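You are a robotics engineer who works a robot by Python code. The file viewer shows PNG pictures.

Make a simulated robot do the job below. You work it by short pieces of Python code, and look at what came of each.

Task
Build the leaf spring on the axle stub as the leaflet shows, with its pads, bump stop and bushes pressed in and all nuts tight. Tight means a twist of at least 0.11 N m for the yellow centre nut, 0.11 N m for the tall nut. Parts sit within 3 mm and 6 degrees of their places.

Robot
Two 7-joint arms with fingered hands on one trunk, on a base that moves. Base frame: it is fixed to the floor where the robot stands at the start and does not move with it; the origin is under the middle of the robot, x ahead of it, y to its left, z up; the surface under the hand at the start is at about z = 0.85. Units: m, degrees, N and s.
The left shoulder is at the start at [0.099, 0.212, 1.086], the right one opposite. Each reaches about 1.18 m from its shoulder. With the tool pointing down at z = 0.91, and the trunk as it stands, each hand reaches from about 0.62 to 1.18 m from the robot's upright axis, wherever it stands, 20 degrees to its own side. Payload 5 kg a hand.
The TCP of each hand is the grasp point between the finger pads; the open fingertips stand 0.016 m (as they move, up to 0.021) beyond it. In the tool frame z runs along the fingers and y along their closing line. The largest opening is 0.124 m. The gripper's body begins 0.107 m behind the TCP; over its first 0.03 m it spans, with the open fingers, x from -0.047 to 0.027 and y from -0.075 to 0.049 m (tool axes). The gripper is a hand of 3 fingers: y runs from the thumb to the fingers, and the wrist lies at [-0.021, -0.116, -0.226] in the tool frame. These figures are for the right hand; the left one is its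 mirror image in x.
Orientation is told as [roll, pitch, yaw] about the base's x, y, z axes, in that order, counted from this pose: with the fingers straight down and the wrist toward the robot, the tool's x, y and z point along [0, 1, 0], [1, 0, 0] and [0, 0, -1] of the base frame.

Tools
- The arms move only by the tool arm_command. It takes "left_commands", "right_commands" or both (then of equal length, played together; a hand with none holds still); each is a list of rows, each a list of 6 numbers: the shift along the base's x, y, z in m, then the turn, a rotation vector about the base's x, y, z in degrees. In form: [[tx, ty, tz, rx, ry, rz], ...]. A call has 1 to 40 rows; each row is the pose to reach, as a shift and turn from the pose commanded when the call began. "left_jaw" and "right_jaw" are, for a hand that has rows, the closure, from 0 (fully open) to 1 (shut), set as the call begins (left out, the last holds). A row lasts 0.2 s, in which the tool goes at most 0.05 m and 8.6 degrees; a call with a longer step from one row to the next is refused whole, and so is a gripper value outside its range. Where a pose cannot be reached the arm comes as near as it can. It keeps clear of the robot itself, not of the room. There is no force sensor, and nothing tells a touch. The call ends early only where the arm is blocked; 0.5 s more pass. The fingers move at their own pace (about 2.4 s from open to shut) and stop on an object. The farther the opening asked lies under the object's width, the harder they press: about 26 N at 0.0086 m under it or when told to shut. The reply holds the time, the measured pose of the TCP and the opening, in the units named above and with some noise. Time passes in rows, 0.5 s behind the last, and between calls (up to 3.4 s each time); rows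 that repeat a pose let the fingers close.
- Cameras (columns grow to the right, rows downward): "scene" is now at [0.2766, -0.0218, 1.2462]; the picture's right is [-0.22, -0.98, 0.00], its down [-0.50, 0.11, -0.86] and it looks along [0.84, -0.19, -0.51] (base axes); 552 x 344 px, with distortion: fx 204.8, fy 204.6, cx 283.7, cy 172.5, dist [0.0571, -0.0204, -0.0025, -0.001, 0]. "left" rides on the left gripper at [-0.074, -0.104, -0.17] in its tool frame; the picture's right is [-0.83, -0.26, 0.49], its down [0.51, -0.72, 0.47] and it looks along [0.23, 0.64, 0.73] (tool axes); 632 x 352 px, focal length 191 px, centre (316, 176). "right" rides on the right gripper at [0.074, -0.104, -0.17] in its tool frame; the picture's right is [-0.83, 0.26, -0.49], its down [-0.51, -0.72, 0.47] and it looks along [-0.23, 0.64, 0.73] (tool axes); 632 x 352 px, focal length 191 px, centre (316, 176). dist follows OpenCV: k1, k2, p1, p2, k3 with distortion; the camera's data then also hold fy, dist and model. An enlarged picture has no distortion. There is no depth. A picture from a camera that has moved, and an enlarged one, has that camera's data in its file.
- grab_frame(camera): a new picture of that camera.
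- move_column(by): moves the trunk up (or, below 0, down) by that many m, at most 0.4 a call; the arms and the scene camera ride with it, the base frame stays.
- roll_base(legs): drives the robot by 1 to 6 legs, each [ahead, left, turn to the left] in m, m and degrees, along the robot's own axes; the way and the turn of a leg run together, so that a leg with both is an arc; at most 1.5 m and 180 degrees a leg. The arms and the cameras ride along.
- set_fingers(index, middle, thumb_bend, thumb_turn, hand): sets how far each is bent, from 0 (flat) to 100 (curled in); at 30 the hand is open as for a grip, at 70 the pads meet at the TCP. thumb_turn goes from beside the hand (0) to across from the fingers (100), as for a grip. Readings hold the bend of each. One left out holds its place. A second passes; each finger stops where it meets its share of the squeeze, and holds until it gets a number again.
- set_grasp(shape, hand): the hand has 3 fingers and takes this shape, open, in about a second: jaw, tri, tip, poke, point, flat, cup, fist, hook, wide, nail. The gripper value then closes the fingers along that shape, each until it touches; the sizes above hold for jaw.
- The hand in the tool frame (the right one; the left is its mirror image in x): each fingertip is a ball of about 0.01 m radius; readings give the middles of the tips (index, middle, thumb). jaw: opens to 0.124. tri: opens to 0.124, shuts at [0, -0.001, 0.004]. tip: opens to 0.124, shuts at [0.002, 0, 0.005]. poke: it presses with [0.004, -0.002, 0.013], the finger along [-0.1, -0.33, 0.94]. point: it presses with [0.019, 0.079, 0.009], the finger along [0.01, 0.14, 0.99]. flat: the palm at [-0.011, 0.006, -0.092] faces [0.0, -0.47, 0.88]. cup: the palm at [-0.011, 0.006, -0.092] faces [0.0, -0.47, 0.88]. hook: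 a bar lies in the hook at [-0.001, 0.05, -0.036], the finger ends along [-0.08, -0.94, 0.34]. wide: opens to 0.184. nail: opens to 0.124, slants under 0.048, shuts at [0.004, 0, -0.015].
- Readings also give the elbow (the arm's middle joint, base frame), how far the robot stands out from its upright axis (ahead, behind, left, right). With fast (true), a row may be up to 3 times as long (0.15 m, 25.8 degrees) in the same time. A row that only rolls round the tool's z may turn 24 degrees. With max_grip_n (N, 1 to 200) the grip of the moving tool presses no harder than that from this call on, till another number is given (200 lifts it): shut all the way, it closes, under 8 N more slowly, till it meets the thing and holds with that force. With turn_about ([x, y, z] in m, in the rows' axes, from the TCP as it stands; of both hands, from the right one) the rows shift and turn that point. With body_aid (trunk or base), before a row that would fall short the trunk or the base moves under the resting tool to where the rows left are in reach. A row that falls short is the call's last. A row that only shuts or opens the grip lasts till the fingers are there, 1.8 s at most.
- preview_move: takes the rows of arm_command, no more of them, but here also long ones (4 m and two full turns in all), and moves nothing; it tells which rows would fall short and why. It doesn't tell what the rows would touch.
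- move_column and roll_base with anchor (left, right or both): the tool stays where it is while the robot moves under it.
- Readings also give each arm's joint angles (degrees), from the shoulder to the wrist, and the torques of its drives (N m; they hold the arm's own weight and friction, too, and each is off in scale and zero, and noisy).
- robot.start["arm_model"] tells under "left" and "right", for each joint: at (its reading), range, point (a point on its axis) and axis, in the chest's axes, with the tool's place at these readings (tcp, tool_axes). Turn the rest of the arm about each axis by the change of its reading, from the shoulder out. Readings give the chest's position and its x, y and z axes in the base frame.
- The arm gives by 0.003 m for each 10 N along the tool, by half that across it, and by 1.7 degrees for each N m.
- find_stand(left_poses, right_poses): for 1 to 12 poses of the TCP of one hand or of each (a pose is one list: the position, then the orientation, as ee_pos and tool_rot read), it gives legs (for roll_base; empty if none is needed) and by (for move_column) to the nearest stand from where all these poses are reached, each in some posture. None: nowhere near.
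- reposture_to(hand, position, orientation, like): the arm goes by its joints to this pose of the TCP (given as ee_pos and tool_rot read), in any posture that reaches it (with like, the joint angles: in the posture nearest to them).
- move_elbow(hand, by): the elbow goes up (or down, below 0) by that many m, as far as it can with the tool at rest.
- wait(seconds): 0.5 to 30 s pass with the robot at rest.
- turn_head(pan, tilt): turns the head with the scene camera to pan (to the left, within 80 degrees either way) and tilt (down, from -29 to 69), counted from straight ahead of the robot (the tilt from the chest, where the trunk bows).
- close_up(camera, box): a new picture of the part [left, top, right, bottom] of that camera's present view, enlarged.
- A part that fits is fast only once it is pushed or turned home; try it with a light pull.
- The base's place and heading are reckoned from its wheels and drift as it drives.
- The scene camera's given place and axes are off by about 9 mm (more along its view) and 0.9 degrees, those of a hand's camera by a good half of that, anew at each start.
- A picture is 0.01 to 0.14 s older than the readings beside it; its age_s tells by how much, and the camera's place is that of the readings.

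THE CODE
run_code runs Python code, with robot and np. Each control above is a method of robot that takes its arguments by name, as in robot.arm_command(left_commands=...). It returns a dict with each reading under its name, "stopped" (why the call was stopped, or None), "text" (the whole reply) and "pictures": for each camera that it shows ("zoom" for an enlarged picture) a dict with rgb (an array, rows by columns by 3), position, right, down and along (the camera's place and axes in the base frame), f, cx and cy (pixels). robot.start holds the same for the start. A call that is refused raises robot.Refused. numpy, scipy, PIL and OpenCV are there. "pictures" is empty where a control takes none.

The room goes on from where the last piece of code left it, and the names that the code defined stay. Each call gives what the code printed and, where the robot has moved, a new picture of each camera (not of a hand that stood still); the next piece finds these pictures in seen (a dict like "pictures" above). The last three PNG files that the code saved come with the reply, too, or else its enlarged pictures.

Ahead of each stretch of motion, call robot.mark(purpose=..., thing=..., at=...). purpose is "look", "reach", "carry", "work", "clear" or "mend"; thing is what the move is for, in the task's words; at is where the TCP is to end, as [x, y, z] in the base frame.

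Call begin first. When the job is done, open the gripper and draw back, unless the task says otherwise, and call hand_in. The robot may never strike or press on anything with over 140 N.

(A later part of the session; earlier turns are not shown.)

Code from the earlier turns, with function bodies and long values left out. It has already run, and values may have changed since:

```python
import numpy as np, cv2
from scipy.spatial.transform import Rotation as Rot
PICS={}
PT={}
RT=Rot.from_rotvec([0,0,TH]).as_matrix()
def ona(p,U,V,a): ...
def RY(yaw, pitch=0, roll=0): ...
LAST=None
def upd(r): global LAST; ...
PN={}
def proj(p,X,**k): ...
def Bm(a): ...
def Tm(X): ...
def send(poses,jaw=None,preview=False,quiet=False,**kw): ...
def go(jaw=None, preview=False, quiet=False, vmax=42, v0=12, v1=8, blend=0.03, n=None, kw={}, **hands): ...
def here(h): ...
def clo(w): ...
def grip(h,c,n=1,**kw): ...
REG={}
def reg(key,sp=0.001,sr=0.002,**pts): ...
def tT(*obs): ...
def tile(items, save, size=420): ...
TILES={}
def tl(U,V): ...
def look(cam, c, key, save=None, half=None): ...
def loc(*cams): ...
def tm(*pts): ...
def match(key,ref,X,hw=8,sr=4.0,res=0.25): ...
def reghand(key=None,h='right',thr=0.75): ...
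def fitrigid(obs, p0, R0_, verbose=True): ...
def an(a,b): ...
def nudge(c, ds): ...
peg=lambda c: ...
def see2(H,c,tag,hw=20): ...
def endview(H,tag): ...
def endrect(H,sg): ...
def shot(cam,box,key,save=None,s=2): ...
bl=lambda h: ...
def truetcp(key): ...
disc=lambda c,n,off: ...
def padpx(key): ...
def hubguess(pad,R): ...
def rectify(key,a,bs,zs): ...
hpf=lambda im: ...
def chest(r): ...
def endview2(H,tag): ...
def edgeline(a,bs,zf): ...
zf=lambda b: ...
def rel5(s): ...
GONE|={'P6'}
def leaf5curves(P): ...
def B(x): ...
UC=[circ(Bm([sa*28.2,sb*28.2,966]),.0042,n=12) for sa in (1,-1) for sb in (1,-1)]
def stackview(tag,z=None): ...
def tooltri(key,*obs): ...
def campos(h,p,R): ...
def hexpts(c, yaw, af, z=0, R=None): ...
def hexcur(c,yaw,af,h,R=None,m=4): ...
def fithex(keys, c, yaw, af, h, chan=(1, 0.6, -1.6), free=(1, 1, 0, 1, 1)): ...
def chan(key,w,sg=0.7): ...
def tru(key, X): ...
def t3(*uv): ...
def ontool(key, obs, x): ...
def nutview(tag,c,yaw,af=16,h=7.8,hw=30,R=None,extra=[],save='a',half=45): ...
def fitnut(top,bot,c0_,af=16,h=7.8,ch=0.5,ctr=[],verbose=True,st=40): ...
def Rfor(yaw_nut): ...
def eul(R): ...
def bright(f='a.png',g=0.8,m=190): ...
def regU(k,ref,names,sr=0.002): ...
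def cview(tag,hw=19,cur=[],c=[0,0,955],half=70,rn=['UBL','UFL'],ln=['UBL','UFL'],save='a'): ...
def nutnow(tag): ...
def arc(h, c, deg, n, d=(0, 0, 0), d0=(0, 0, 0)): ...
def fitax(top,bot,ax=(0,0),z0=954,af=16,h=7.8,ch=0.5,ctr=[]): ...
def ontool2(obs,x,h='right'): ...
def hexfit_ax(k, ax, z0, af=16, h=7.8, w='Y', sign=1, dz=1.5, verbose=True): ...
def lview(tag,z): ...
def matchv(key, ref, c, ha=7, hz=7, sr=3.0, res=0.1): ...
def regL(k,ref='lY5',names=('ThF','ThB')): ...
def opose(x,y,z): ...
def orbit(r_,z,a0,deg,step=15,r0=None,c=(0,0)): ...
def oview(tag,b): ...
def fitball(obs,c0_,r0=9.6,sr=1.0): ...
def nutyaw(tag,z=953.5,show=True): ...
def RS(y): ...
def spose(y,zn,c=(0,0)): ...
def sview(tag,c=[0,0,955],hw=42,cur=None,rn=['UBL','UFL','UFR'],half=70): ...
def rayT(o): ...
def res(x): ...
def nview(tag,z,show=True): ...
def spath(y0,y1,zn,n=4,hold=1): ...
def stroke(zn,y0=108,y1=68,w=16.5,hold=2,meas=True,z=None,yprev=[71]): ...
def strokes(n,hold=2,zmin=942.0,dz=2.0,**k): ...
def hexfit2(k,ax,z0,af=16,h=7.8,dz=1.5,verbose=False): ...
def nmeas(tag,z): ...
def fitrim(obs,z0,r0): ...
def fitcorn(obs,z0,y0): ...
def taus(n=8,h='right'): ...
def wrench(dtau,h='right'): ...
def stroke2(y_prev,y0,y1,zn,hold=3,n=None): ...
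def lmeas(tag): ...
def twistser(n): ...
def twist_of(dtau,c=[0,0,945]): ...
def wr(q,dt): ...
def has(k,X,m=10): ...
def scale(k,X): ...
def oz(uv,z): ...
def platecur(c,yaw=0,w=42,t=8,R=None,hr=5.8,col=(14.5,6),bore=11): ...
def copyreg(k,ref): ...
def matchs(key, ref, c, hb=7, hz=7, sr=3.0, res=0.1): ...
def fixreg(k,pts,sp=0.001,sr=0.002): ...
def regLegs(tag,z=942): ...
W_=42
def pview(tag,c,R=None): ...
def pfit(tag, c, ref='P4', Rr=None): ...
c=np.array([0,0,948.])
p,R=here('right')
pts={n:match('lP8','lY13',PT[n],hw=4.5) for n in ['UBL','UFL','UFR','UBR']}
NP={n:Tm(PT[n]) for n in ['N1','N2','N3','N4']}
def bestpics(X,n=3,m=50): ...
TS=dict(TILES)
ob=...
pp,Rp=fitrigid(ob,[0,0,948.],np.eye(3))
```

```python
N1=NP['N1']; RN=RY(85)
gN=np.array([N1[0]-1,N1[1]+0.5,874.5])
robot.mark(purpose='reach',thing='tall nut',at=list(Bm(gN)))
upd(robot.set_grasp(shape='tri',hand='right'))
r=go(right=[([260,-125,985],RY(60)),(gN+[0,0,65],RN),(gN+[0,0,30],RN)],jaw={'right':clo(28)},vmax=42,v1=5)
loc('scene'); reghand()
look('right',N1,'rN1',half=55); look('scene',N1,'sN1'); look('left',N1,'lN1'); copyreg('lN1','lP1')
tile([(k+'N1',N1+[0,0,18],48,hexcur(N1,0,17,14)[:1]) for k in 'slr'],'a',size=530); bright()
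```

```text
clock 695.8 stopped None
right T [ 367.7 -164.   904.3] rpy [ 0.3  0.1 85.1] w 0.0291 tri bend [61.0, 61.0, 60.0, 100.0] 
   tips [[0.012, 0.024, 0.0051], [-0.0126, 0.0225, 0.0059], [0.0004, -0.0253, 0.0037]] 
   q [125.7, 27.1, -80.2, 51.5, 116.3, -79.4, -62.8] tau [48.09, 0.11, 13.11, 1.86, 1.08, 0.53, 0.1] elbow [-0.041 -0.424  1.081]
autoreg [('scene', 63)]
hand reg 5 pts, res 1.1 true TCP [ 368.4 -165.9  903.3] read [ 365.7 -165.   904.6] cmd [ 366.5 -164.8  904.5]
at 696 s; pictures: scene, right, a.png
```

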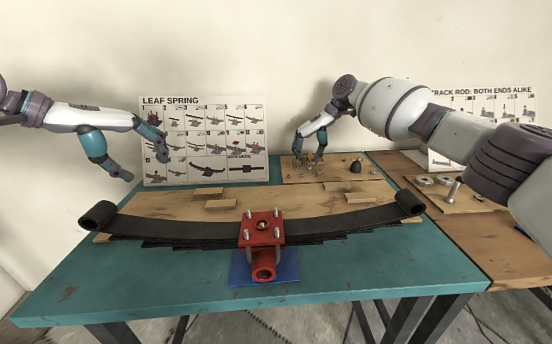

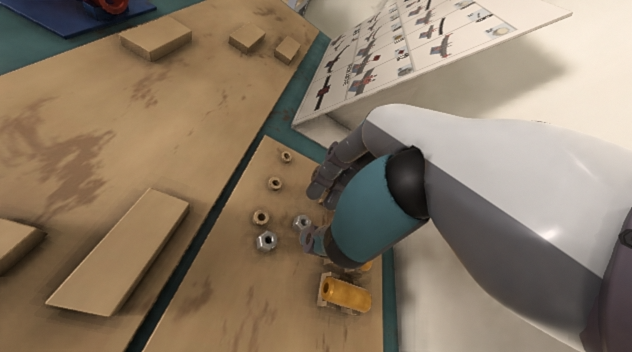

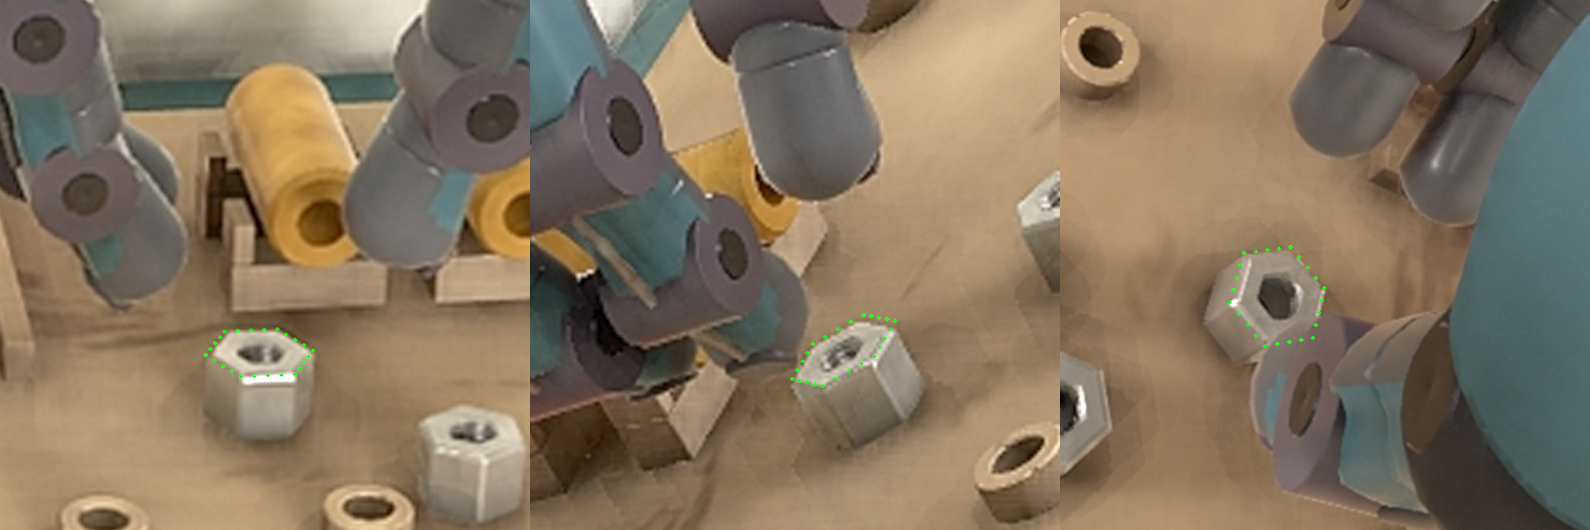

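```python
p,R=here('right')
r=go(right=[(p+[-1.1,-1.9,-12],R),(p+[-1.1,-1.9,-29.7],R)],vmax=12,v0=6,v1=3,blend=0.003)
reghand()
def tview(tag,c,cur=[],hw=32,lref='lP1',half=55,save='a'):
    look('right',c,'r'+tag,half=half); look('scene',c,'s'+tag); look('left',c,'l'+tag); copyreg('l'+tag,lref)
    tile([(k+tag,c,hw,cur) for k in 'slr'],save,size=530); bright(save+'.png')
loc('scene'); tview('N2',N1,hexcur(N1,0,17,14))
```

```text
clock 696.8 stopped None
right T [ 366.  -166.6  876.2] rpy [ 0.3  0.2 85.1] w 0.0291 tri bend [61.0, 61.0, 60.0, 100.0] 
   tips [[0.012, 0.024, 0.0051], [-0.0126, 0.0225, 0.0059], [0.0004, -0.0253, 0.0037]] 
   q [124.3, 27.9, -81.4, 52.8, 116.6, -77.4, -63.5] tau [47.42, 0.21, 13.87, 1.27, 1.17, 0.3, 0.13] elbow [-0.041 -0.428  1.07 ]
hand reg 5 pts, res 1.4 true TCP [ 366.2 -169.1  874.9] read [ 365.2 -167.8  875.5] cmd [ 365.4 -166.7  874.8]
autoreg [('scene', 58)]
at 697 s; pictures: scene, right, a.png
```

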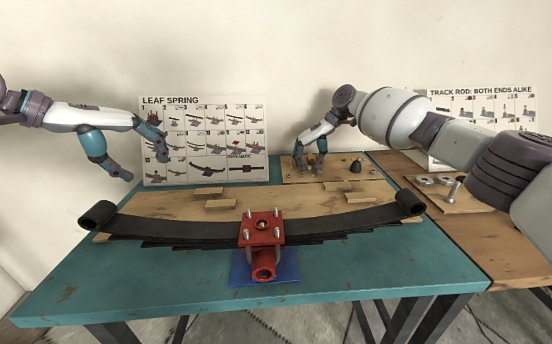

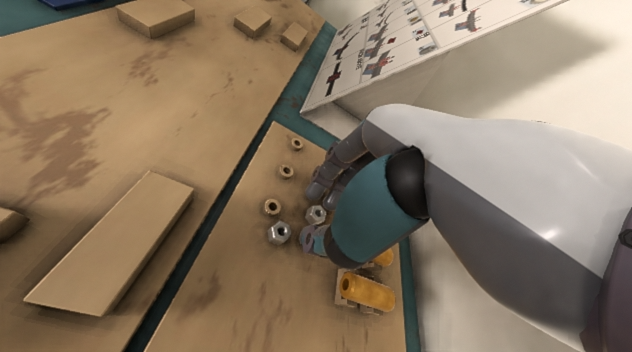

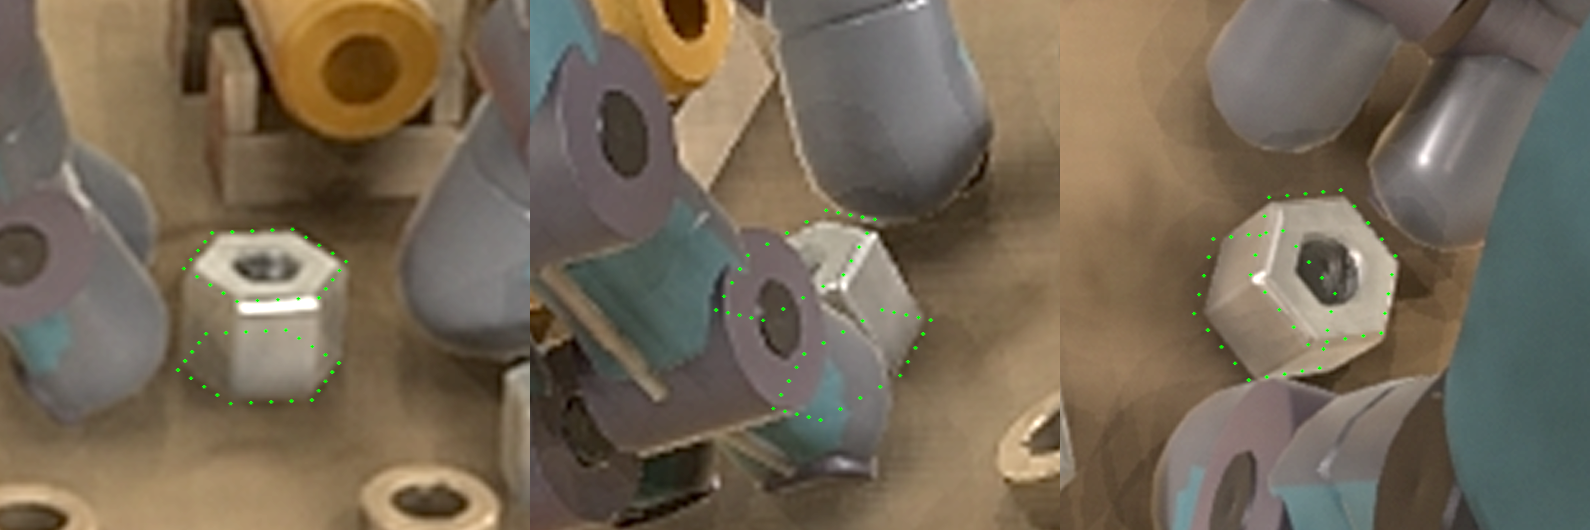

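```python
import inspect
print(NP)
c=np.array([367.5,-165.3,871.2])
tview('N1b',c-[0,0,5],hexcur(c,0,17,14),hw=40)
print(LAST['text'])
```

```text
{'N1': array([ 367.4739, -165.2913,  871.2298]), 'N2': array([ 336.0648, -197.1673,  871.2032]), 'N3': array([ 420.7285, -379.6027,  871.431 ]), 'N4': array([ 317.236 , -388.8072,  871.3021])}
clock: 696.8
left_ee_pos: [0.9049, 0.1952, 1.0156]
left_tool_rot: [0.0, -15.2, -72.8]
left_gripper_width: 0.0568
left_shape: jaw
left_bend: [51.0, 52.0, 50.0, 100.0]
left_fingertips: [[-0.0089, 0.0384, 0.0045], [0.0162, 0.0363, 0.0048], [-0.0001, -0.039, 0.0032]]
left_joint angles: [-23.3, 105.5, 70.3, 110.4, 116.3, -45.9, -19.9]
left_joint torques: [25.4, 13.42, 15.82, -2.31, 0.58, 1.48, 0.07]
left_elbow: [0.6124, 0.7196, 1.1503]
right_ee_pos: [0.9364, -0.2931, 0.8762]
right_tool_rot: [0.3, 0.2, 62.3]
right_gripper_width: 0.0291
right_shape: tri
right_bend: [61.0, 61.0, 60.0, 100.0]
right_fingertips: [[0.012, 0.024, 0.0051], [-0.0126, 0.0225, 0.0059], [0.0004, -0.0253, 0.0037]]
right_joint angles: [124.3, 27.9, -81.4, 52.8, 116.6, -77.4, -63.5]
right_joint torques: [47.42, 0.21, 13.87, 1.27, 1.17, 0.3, 0.13]
right_elbow: [0.4596, -0.3767, 1.0698]
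right joints allow a turn about the tool's z of: [210.0, -30.0]
trunk travel left (down, up): [-0.268, 0.295]
robot x, y, heading: [0.1254, 0.2084, -23.3]
stands out: [1.009, 0.298, 0.748, 0.487]
chest position: [0.2037, 0.1752, 1.0906]
chest axes: [[0.7375, -0.3197, -0.5949], [0.3977, 0.9175, -0.0001], [0.5458, -0.2365, 0.8038]]
head pan, tilt: [-4.0, 31.0]
at 697 s; pictures: a.png
```

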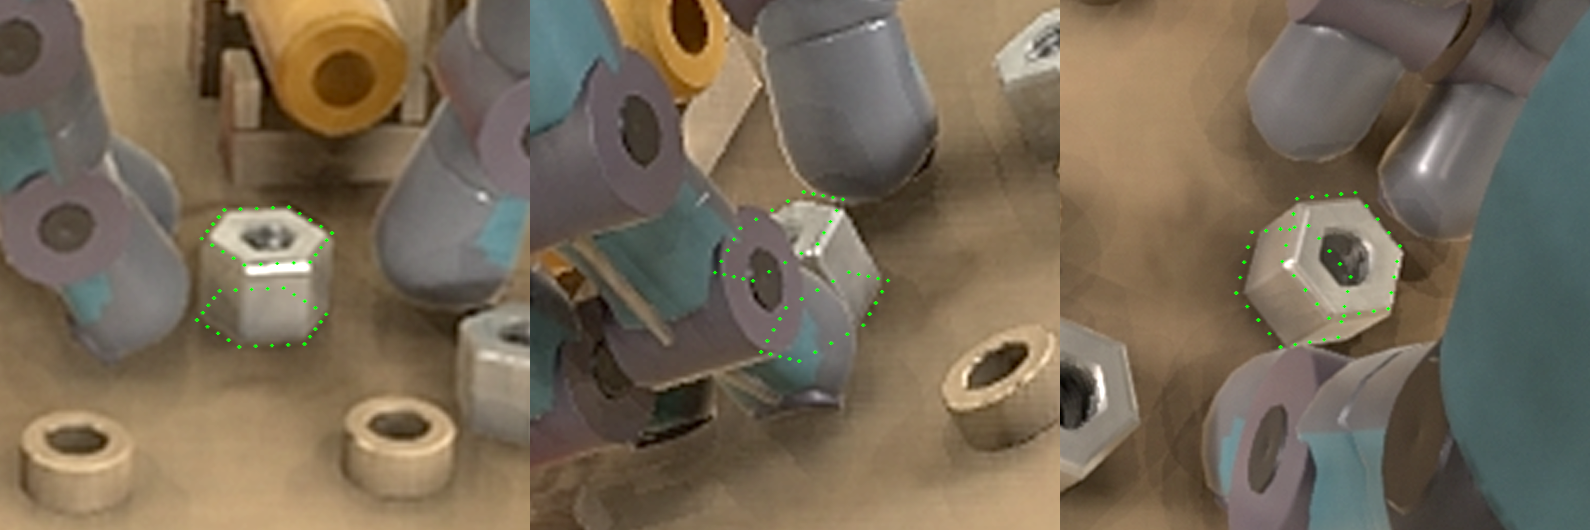

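```python
p,R=here('right')
q=p+[0.5,1.8,-0.8]
r=send({'right':[(Bm(q),R)]*4},{'right':1.0},max_grip_n=8)
print(r['right_fingertips'],r['right_gripper_width'],r['right_bend'])
tview('N1c',c-[0,0,5],hexcur(c,0,17,14),hw=40)
```

```text
clock 698.1 stopped None
right T [ 367.5 -164.1  875.8] rpy [ 0.2  0.2 85. ] w 0.0088 tri bend [68.0, 70.0, 65.0, 100.0] 
   tips [[0.0112, 0.0132, 0.0054], [-0.0115, 0.0097, 0.0057], [0.0002, -0.0198, 0.004]] 
   q [124.3, 27.6, -81.3, 52.4, 116.5, -77.4, -63.6] tau [45.16, 0.13, 12.93, 0.41, 0.75, 0.11, 0.07] elbow [-0.038 -0.427  1.067]
[[0.0112, 0.0132, 0.0054], [-0.0115, 0.0097, 0.0057], [0.0002, -0.0198, 0.004]] 0.0088 [68.0, 70.0, 65.0, 100.0]
at 698 s; pictures: scene, right, a.png
```

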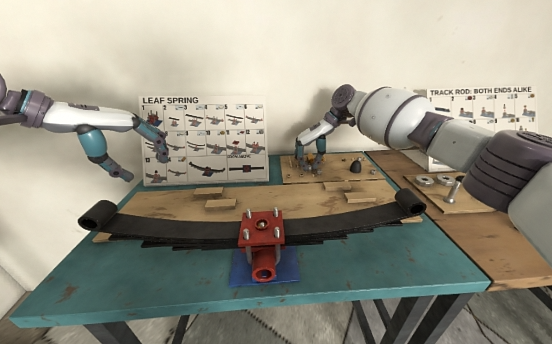

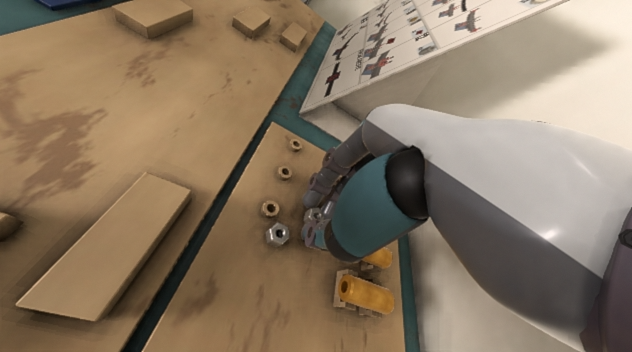

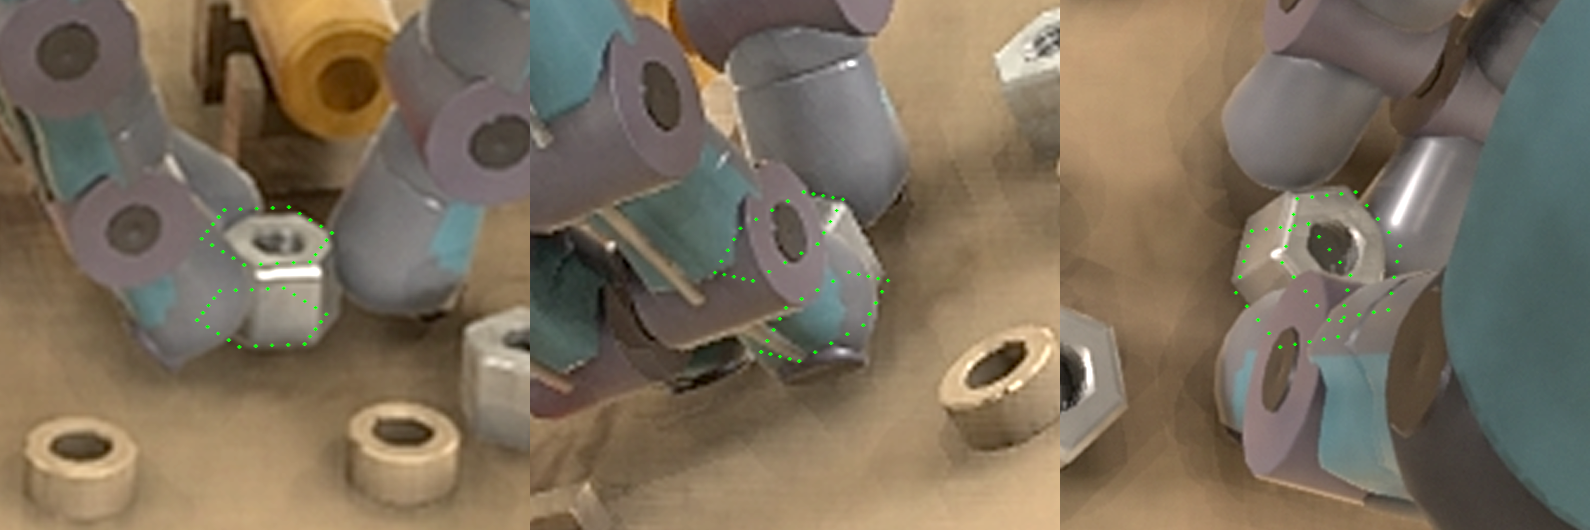

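```python
GONE.add('N1') if isinstance(GONE,set) else GONE.append('N1')
robot.mark(purpose='carry',thing='tall nut',at=list(Bm([28.2,28.2,985])))
p,R=here('right')
r=send({'right':[(Bm(p+[0,0,z]),R) for z in (5,13,26,45)]})
print(r['right_fingertips'])
c2=c+[0,-1,44]
tview('N1d',c2-[0,0,5],hexcur(c2,0,17,14),hw=40)
```

```text
clock 699.5 stopped None
right T [ 364.7 -166.3  920. ] rpy [ 0.2  0.1 85. ] w 0.0083 tri bend [67.0, 70.0, 65.0, 100.0] 
   tips [[0.0112, 0.0132, 0.0054], [-0.0135, 0.0094, 0.0056], [-0.0002, -0.0171, 0.0026]] 
   q [126.6, 27.5, -79.6, 52.2, 116.1, -80.3, -61.8] tau [47.77, -0.97, 12.99, 0.36, 1.14, 0.08, 0.16] elbow [-0.039 -0.426  1.085]
[[0.0112, 0.0132, 0.0054], [-0.0135, 0.0094, 0.0056], [-0.0002, -0.0171, 0.0026]]
at 699 s; pictures: scene, right, a.png
```

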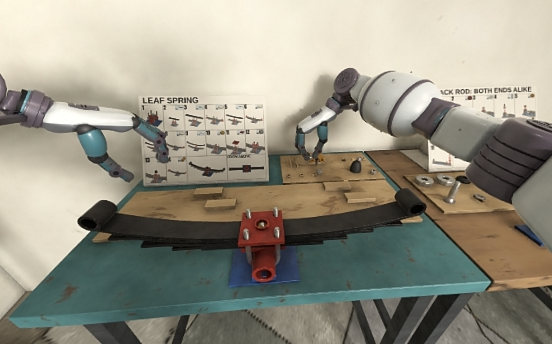

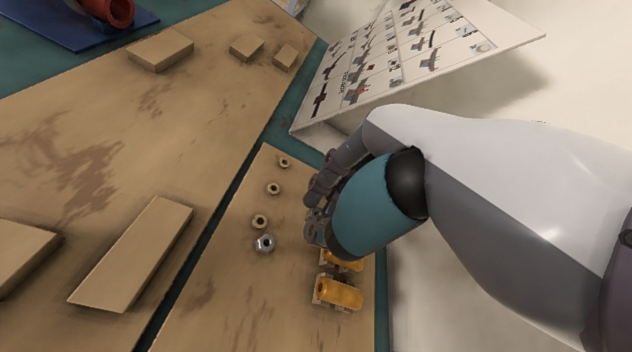

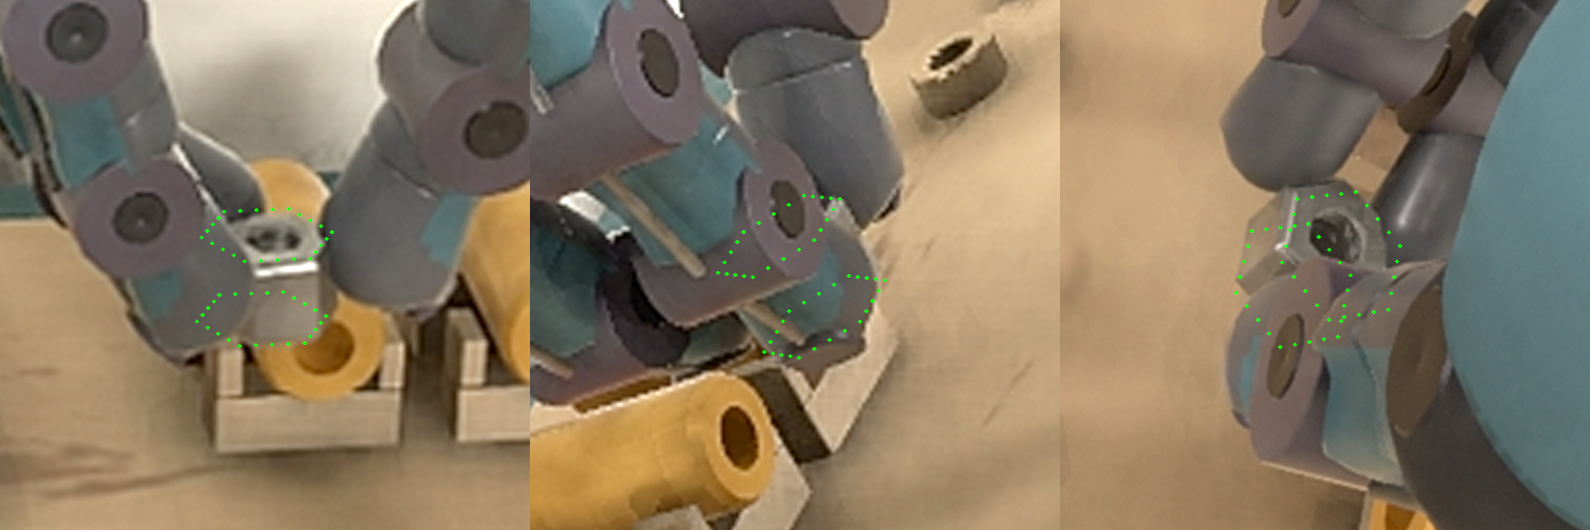

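```python
print({k:Tm(PT[k]).round(1) for k in ['UFL','UFR','UBL','UBR']})
R=RY(80)
tgt=np.array([28.2-1.5,28.2+2.5,989])
wps=[(np.array([300,-130,975]),RY(84)),(np.array([90,0,1012]),RY(81)),(tgt+[3,-1,16],R),(tgt,R)]
go(right=wps,preview=True)
r=go(right=wps,vmax=40,v1=5)
print(r['right_fingertips'])
c=np.array([28.2,28.2,978])
tview('A1',c,[UC] if not isinstance(UC,list) else UC,hw=40,lref='lP8')
```

```text
{'UFL': array([-28.1,  28.2, 966. ]), 'UFR': array([-28. , -28.2, 966. ]), 'UBL': array([ 28.2,  28.4, 966. ]), 'UBR': array([ 28.2, -27.8, 966.3])}
14 rows: every row is in reach
right fingertips at the last pose, as now bent (base frame): [[0.697, 0.038, 0.985], [0.716, 0.021, 0.985], [0.691, 0.006, 0.987]]
clock 702.6 stopped None
right T [ 26.7  29.3 989.7] rpy [-0.1  0.  80. ] w 0.0079 tri bend [68.0, 70.0, 65.0, 100.0] 
   tips [[0.0112, 0.0132, 0.0054], [-0.0135, 0.0094, 0.0056], [-0.0002, -0.0171, 0.0026]] 
   q [137.4, 39.1, -85.0, 117.0, 104.1, -59.7, -1.8] tau [33.83, -1.24, 15.83, -4.38, 0.32, 1.32, 0.1] elbow [-0.094 -0.511  1.156]
[[0.0112, 0.0132, 0.0054], [-0.0135, 0.0094, 0.0056], [-0.0002, -0.0171, 0.0026]]
at 703 s; pictures: scene, right, a.png
```

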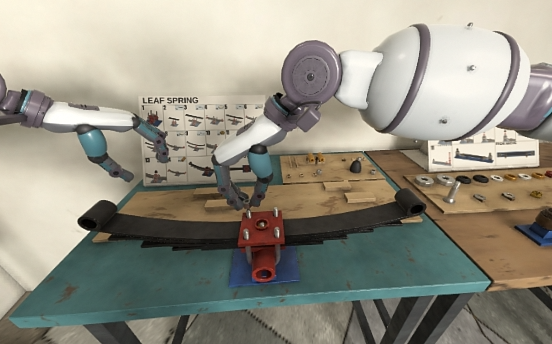

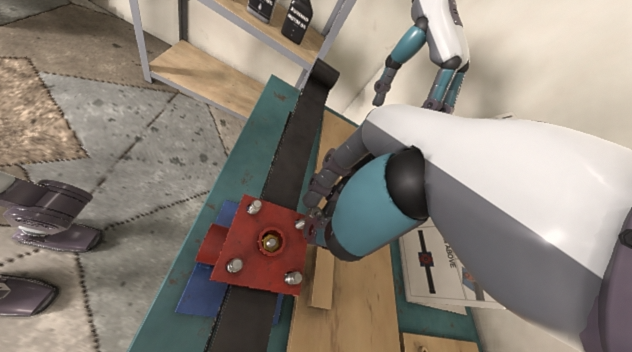

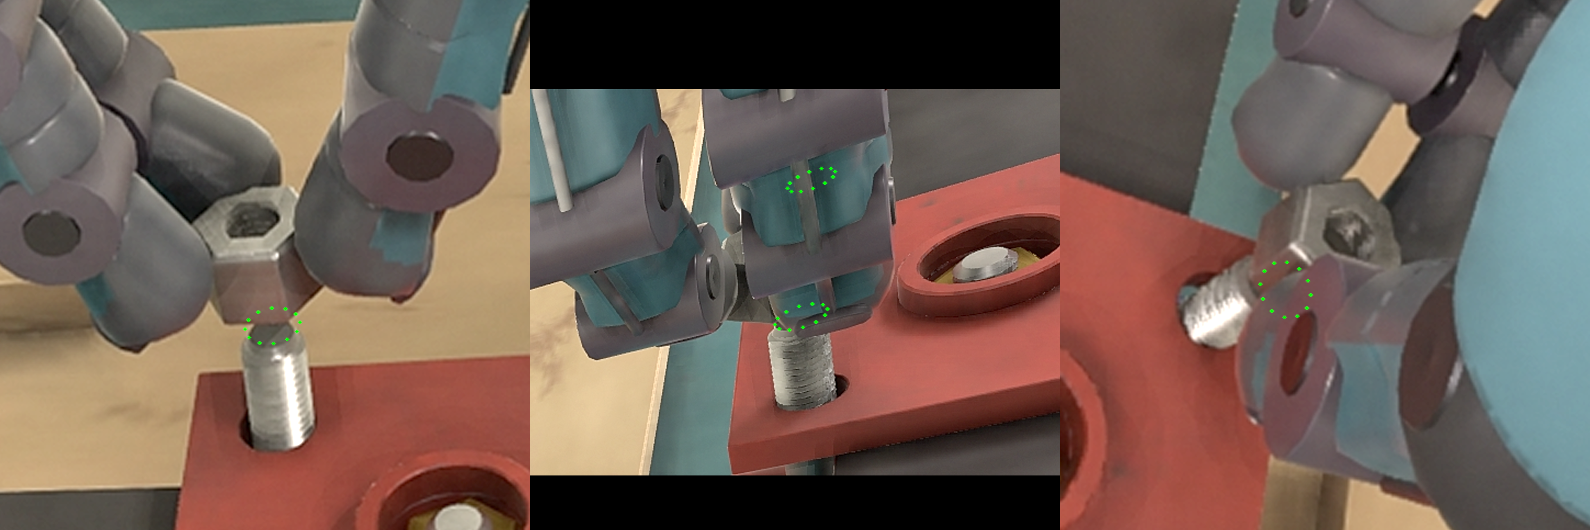

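```python
loc('scene'); reghand()
c=np.array([28.2,28.2,978])
look('scene',c,'sA1z',half=18); look('right',c,'rA1z',half=29)
print(PICS['sA1z']['pose'] in PN, PICS['rA1z']['pose'] in PN)
tile([('sA1z',c,22,UC),('rA1z',c,22,UC)],'a',size=790); bright('a.png')
```

```text
autoreg [('scene', 44)]
reghand: too few []
True False
at 703 s; pictures: a.png
```

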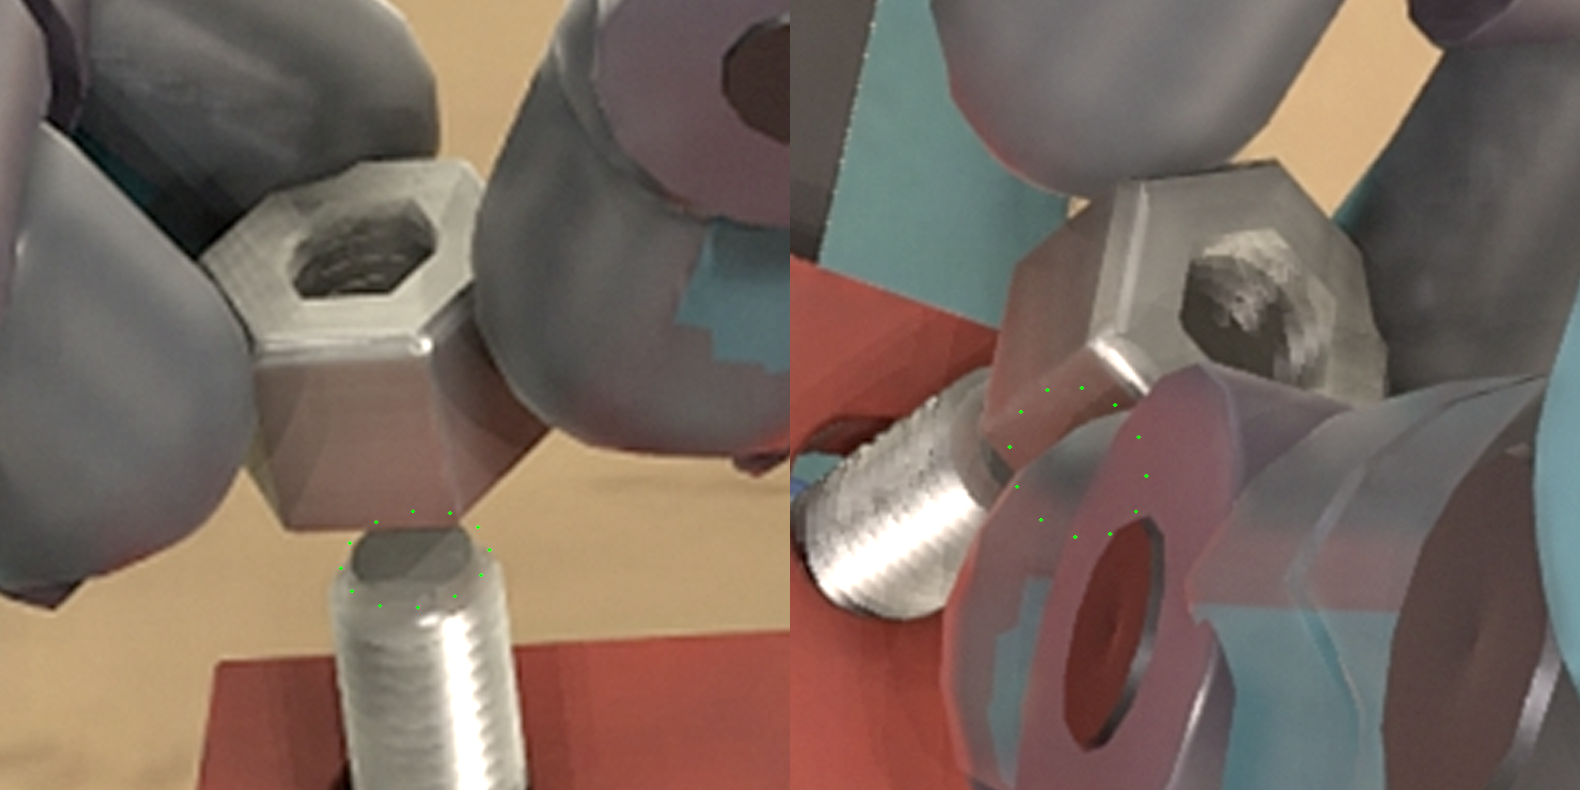

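```python
TL=dict(TILES)
top=[tl(203,262),tl(250,353),tl(425,350),tl(467,163),tl(1120,182),tl(1100,345),tl(1277,163),tl(1356,248),tl(1388,360)]
bot=[tl(287,526),tl(460,524),tl(1016,268),tl(984,432)]
ctr=[tl(364,250),tl(1258,310)]
look('right',[0,0,955],'rA1w',half=60)
tile([('rA1w',[0,0,955],62,UC)],'a',size=1200); bright('a.png')
```

```text
at 703 s; pictures: a.png
```

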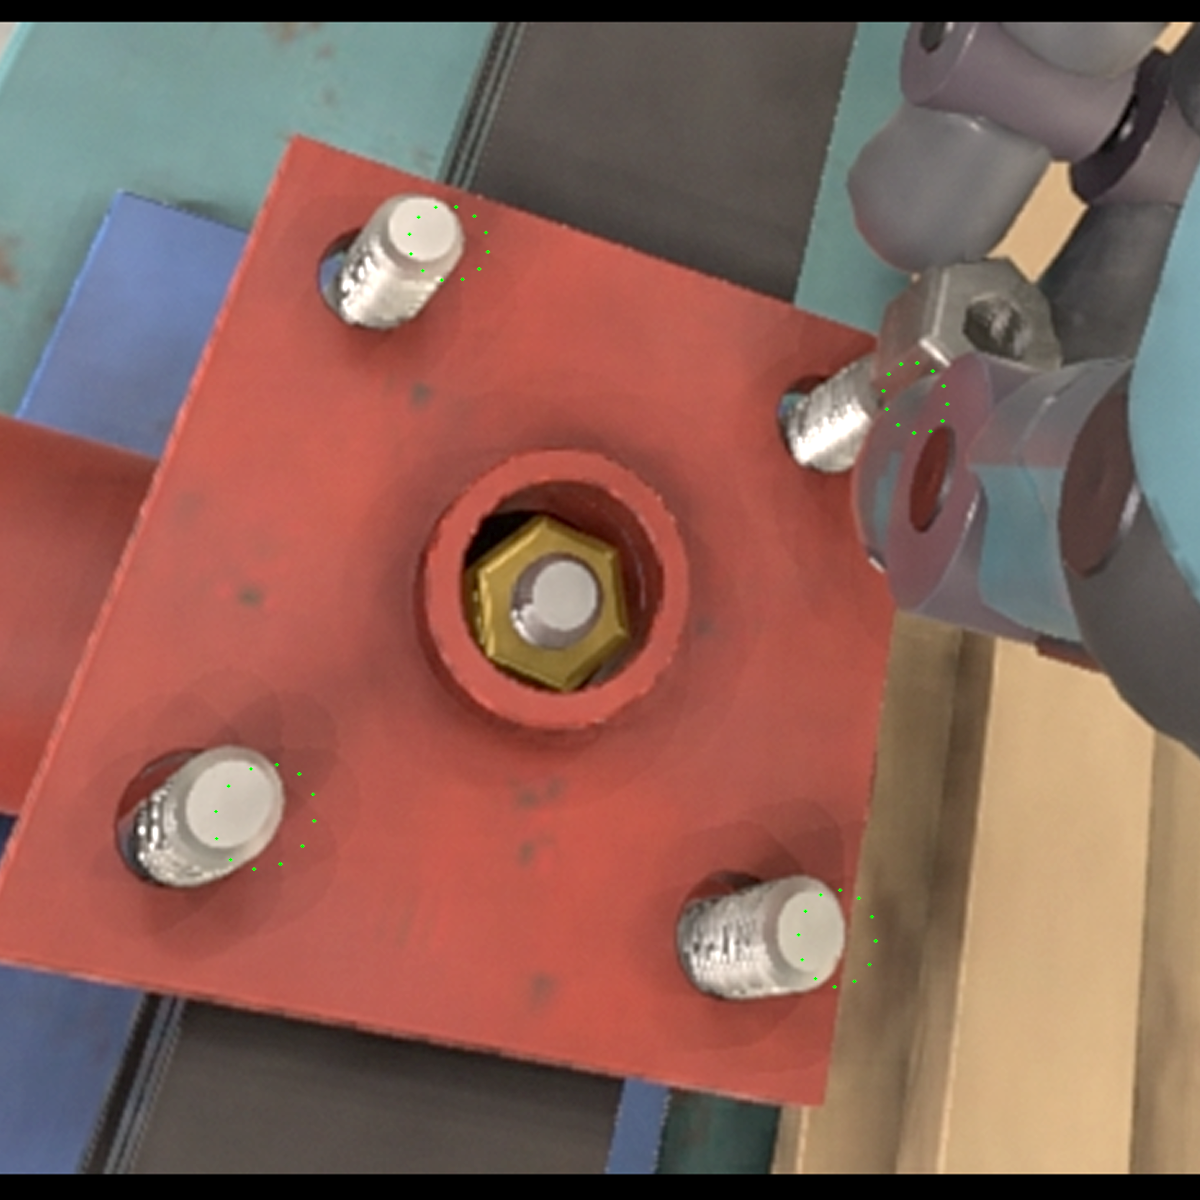

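```python
def uv(U,V): return np.array(tl(U,V)[1:])
LEG={k:Tm(PT[k]) for k in ['UFL','UFR','UBL','UBR']}
fixreg('rA1w',[(LEG['UFL'],uv(423,229)),(LEG['UFR'],uv(232,802)),(LEG['UBR'],uv(811,931)),([0,0,952.1],uv(564,595))],sp=0.002,sr=0.004)
print(PN[PICS['rA1w']['pose']],truetcp('rA1w'))
for k,(U,V) in dict(UFL=(423,229),UFR=(232,802),UBR=(811,931)).items(): print(k,proj('rA1w',Bm(LEG[k]))-uv(U,V))
nc,ny,nR=fitnut(top,bot,[29,29,985],af=17,h=14,ch=0.4,ctr=ctr,st=200)
print('bottom centre',(nc+nR@[0,0,-14]).round(1))
cur=hexcur(nc,ny,17,14,nR)
tile([('sA1z',c,22,UC+cur),('rA1z',c,22,UC+cur)],'a',size=790); bright('a.png')
```

```text
[ 0.0027 -0.002  -0.0012  0.001  -0.0031  0.0064] [ 30.1078  28.7133 989.0903]
UFL [ 0.6861 -0.24  ]
UFR [-0.4337  0.7933]
UBR [-0.1622 -2.1623]
nut [ 30.2  29.2 986.7] yaw 56.4 tilt about a,b [-1.6 -1.5] rms 1.36
bottom centre [ 30.5  28.8 972.7]
at 703 s; pictures: a.png
```

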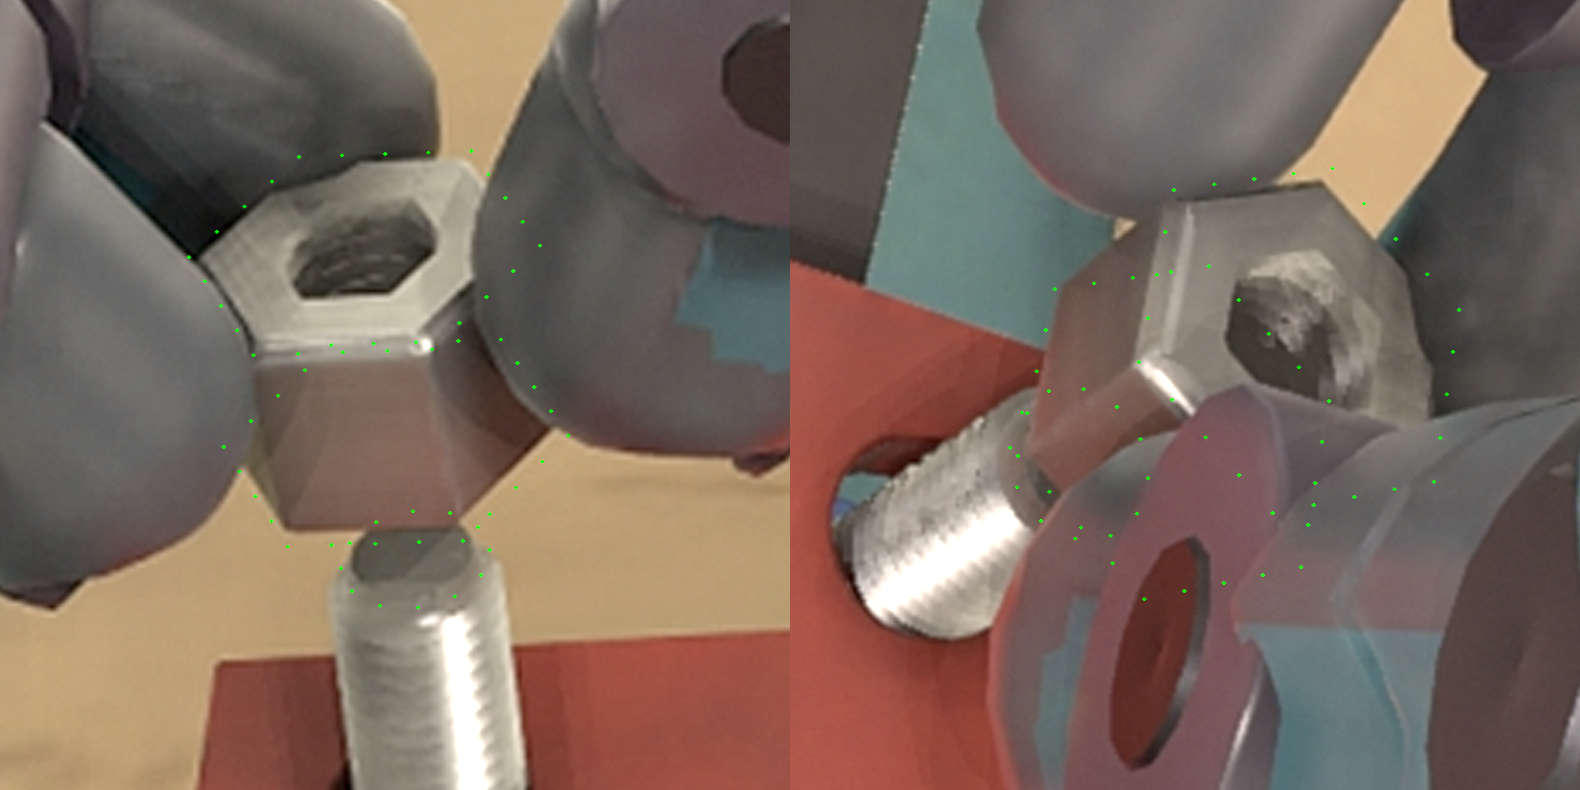

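```python
for af,h in [(16,14),(16,13),(15.5,13),(15.5,14),(16,12)]:
    print(af,h,end=' '); nc,ny,nR=fitnut(top,bot,[29,29,985],af=af,h=h,ch=0.4,ctr=ctr,st=200); print('   bottom',(nc+nR@[0,0,-h]).round(1))
nc,ny,nR=fitnut(top,bot,[29,29,985],af=16,h=13.5,ch=0.4,ctr=ctr,st=200)
cur=hexcur(nc,ny,16,13.5,nR)
tile([('sA1z',c,22,UC+cur),('rA1z',c,22,UC+cur)],'a',size=790); bright('a.png')
```

```text
16 14 nut [ 29.6  29.1 987. ] yaw 56.4 tilt about a,b [-0.9 -2.6] rms 1.24
   bottom [ 30.3  28.9 973.1]
16 13 nut [ 29.7  29.1 986.8] yaw 56.2 tilt about a,b [-1.9 -1.1] rms 1.19
   bottom [ 29.9  28.7 973.8]
15.5 13 nut [ 29.2  29.2 987.2] yaw 59.2 tilt about a,b [-0.7 -2.3] rms 1.18
   bottom [ 29.7  29.1 974.2]
15.5 14 nut [ 29.1  29.2 987.5] yaw 59.4 tilt about a,b [ 0.4 -3.9] rms 1.14
   bottom [ 30.   29.3 973.6]
16 12 nut [ 29.7  29.1 986.5] yaw 56.2 tilt about a,b [-2.9  0.2] rms 1.21
   bottom [ 29.7  28.5 974.5]
nut [ 29.7  29.1 986.9] yaw 56.3 tilt about a,b [-1.4 -1.8] rms 1.21
at 703 s; pictures: a.png
```

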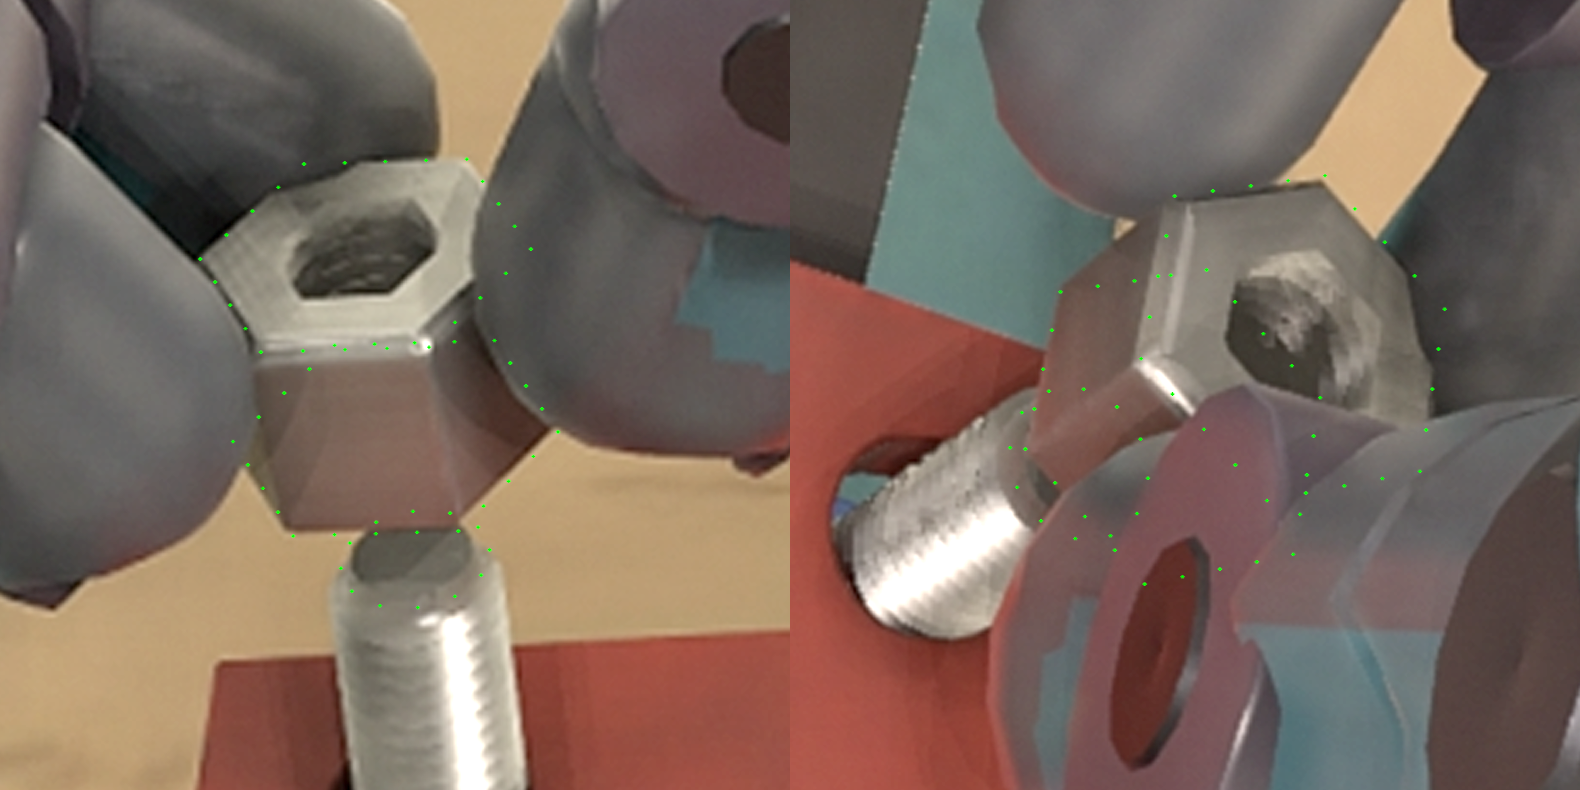

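```python
p,R=here('right')
r=send({'right':[(Bm(p+[-1.0,-0.3,-3]),R),(Bm(p+[-1.6,-0.5,-6]),R)]})
def regstub(key,ref,names=('UFL','UFR','UBL','UBR'),hw=5.5,thr=0.7,extra={}):
    # register a hand picture on leg tops / centre bolt by matching with a registered picture
    P_={n:LEG[n] for n in names}; P_['C']=np.array([0,0,952.1]); P_.update(extra)
    PN[PICS[key]['pose']]=PN[PICS[ref]['pose']].copy(); pts=[]
    for n,X in P_.items():
        m=match(key,ref,Bm(X),hw=hw)
        if m and m[1]>thr: pts.append((X,np.array(m[0])))
    fixreg(key,pts,sp=0.002,sr=0.002)
    print('regstub',len(pts),'res',[round(float(np.linalg.norm(proj(key,Bm(X))-u)),1) for X,u in pts],'true TCP',truetcp(key).round(1),'cmd',here('right')[0].round(1))
look('right',[0,0,955],'rA2w',half=60); regstub('rA2w','rA1w',('UFL','UFR','UBR'))
c=np.array([28.2,28.2,972]); look('scene',c,'sA2z',half=18); look('right',c,'rA2z',half=29); loc('scene')
nct=tru('rA1w',Bm(nc)); print('nut in tool',nct)
nc2=truetcp('rA2w')+(PICS['rA2w']['tcp'][1]@nct)@RT; print(nc2,nc2+nR@[0,0,-13.5])
cur=hexcur(nc2,ny,16,13.5,nR)
tile([('sA2z',c,22,UC+cur),('rA2z',c,22,UC+cur)],'a',size=790); bright('a.png')
```

```text
clock 703.4 stopped None
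right T [ 25.   30.  984.2] rpy [ 0.  -0.1 80. ] w 0.0079 tri bend [68.0, 70.0, 65.0, 100.0] 
   tips [[0.0112, 0.0132, 0.0054], [-0.0135, 0.0094, 0.0056], [-0.0002, -0.0171, 0.0026]] 
   q [137.0, 39.2, -85.2, 117.5, 103.5, -59.3, -1.5] tau [34.94, -0.82, 16.19, -3.93, 0.31, 1.09, 0.12] elbow [-0.095 -0.51   1.155]
regstub 4 res [0.1, 0.1, 0.1, 0.2] true TCP [ 27.6  29.2 983.7] cmd [ 25.1  30.2 983. ]
autoreg [('scene', 45)]
nut in tool [0.5 0.3 2.2]
[ 27.1286  29.6213 981.4514] [ 27.5566  29.2888 967.9622]
at 703 s; pictures: scene, right, a.png
```

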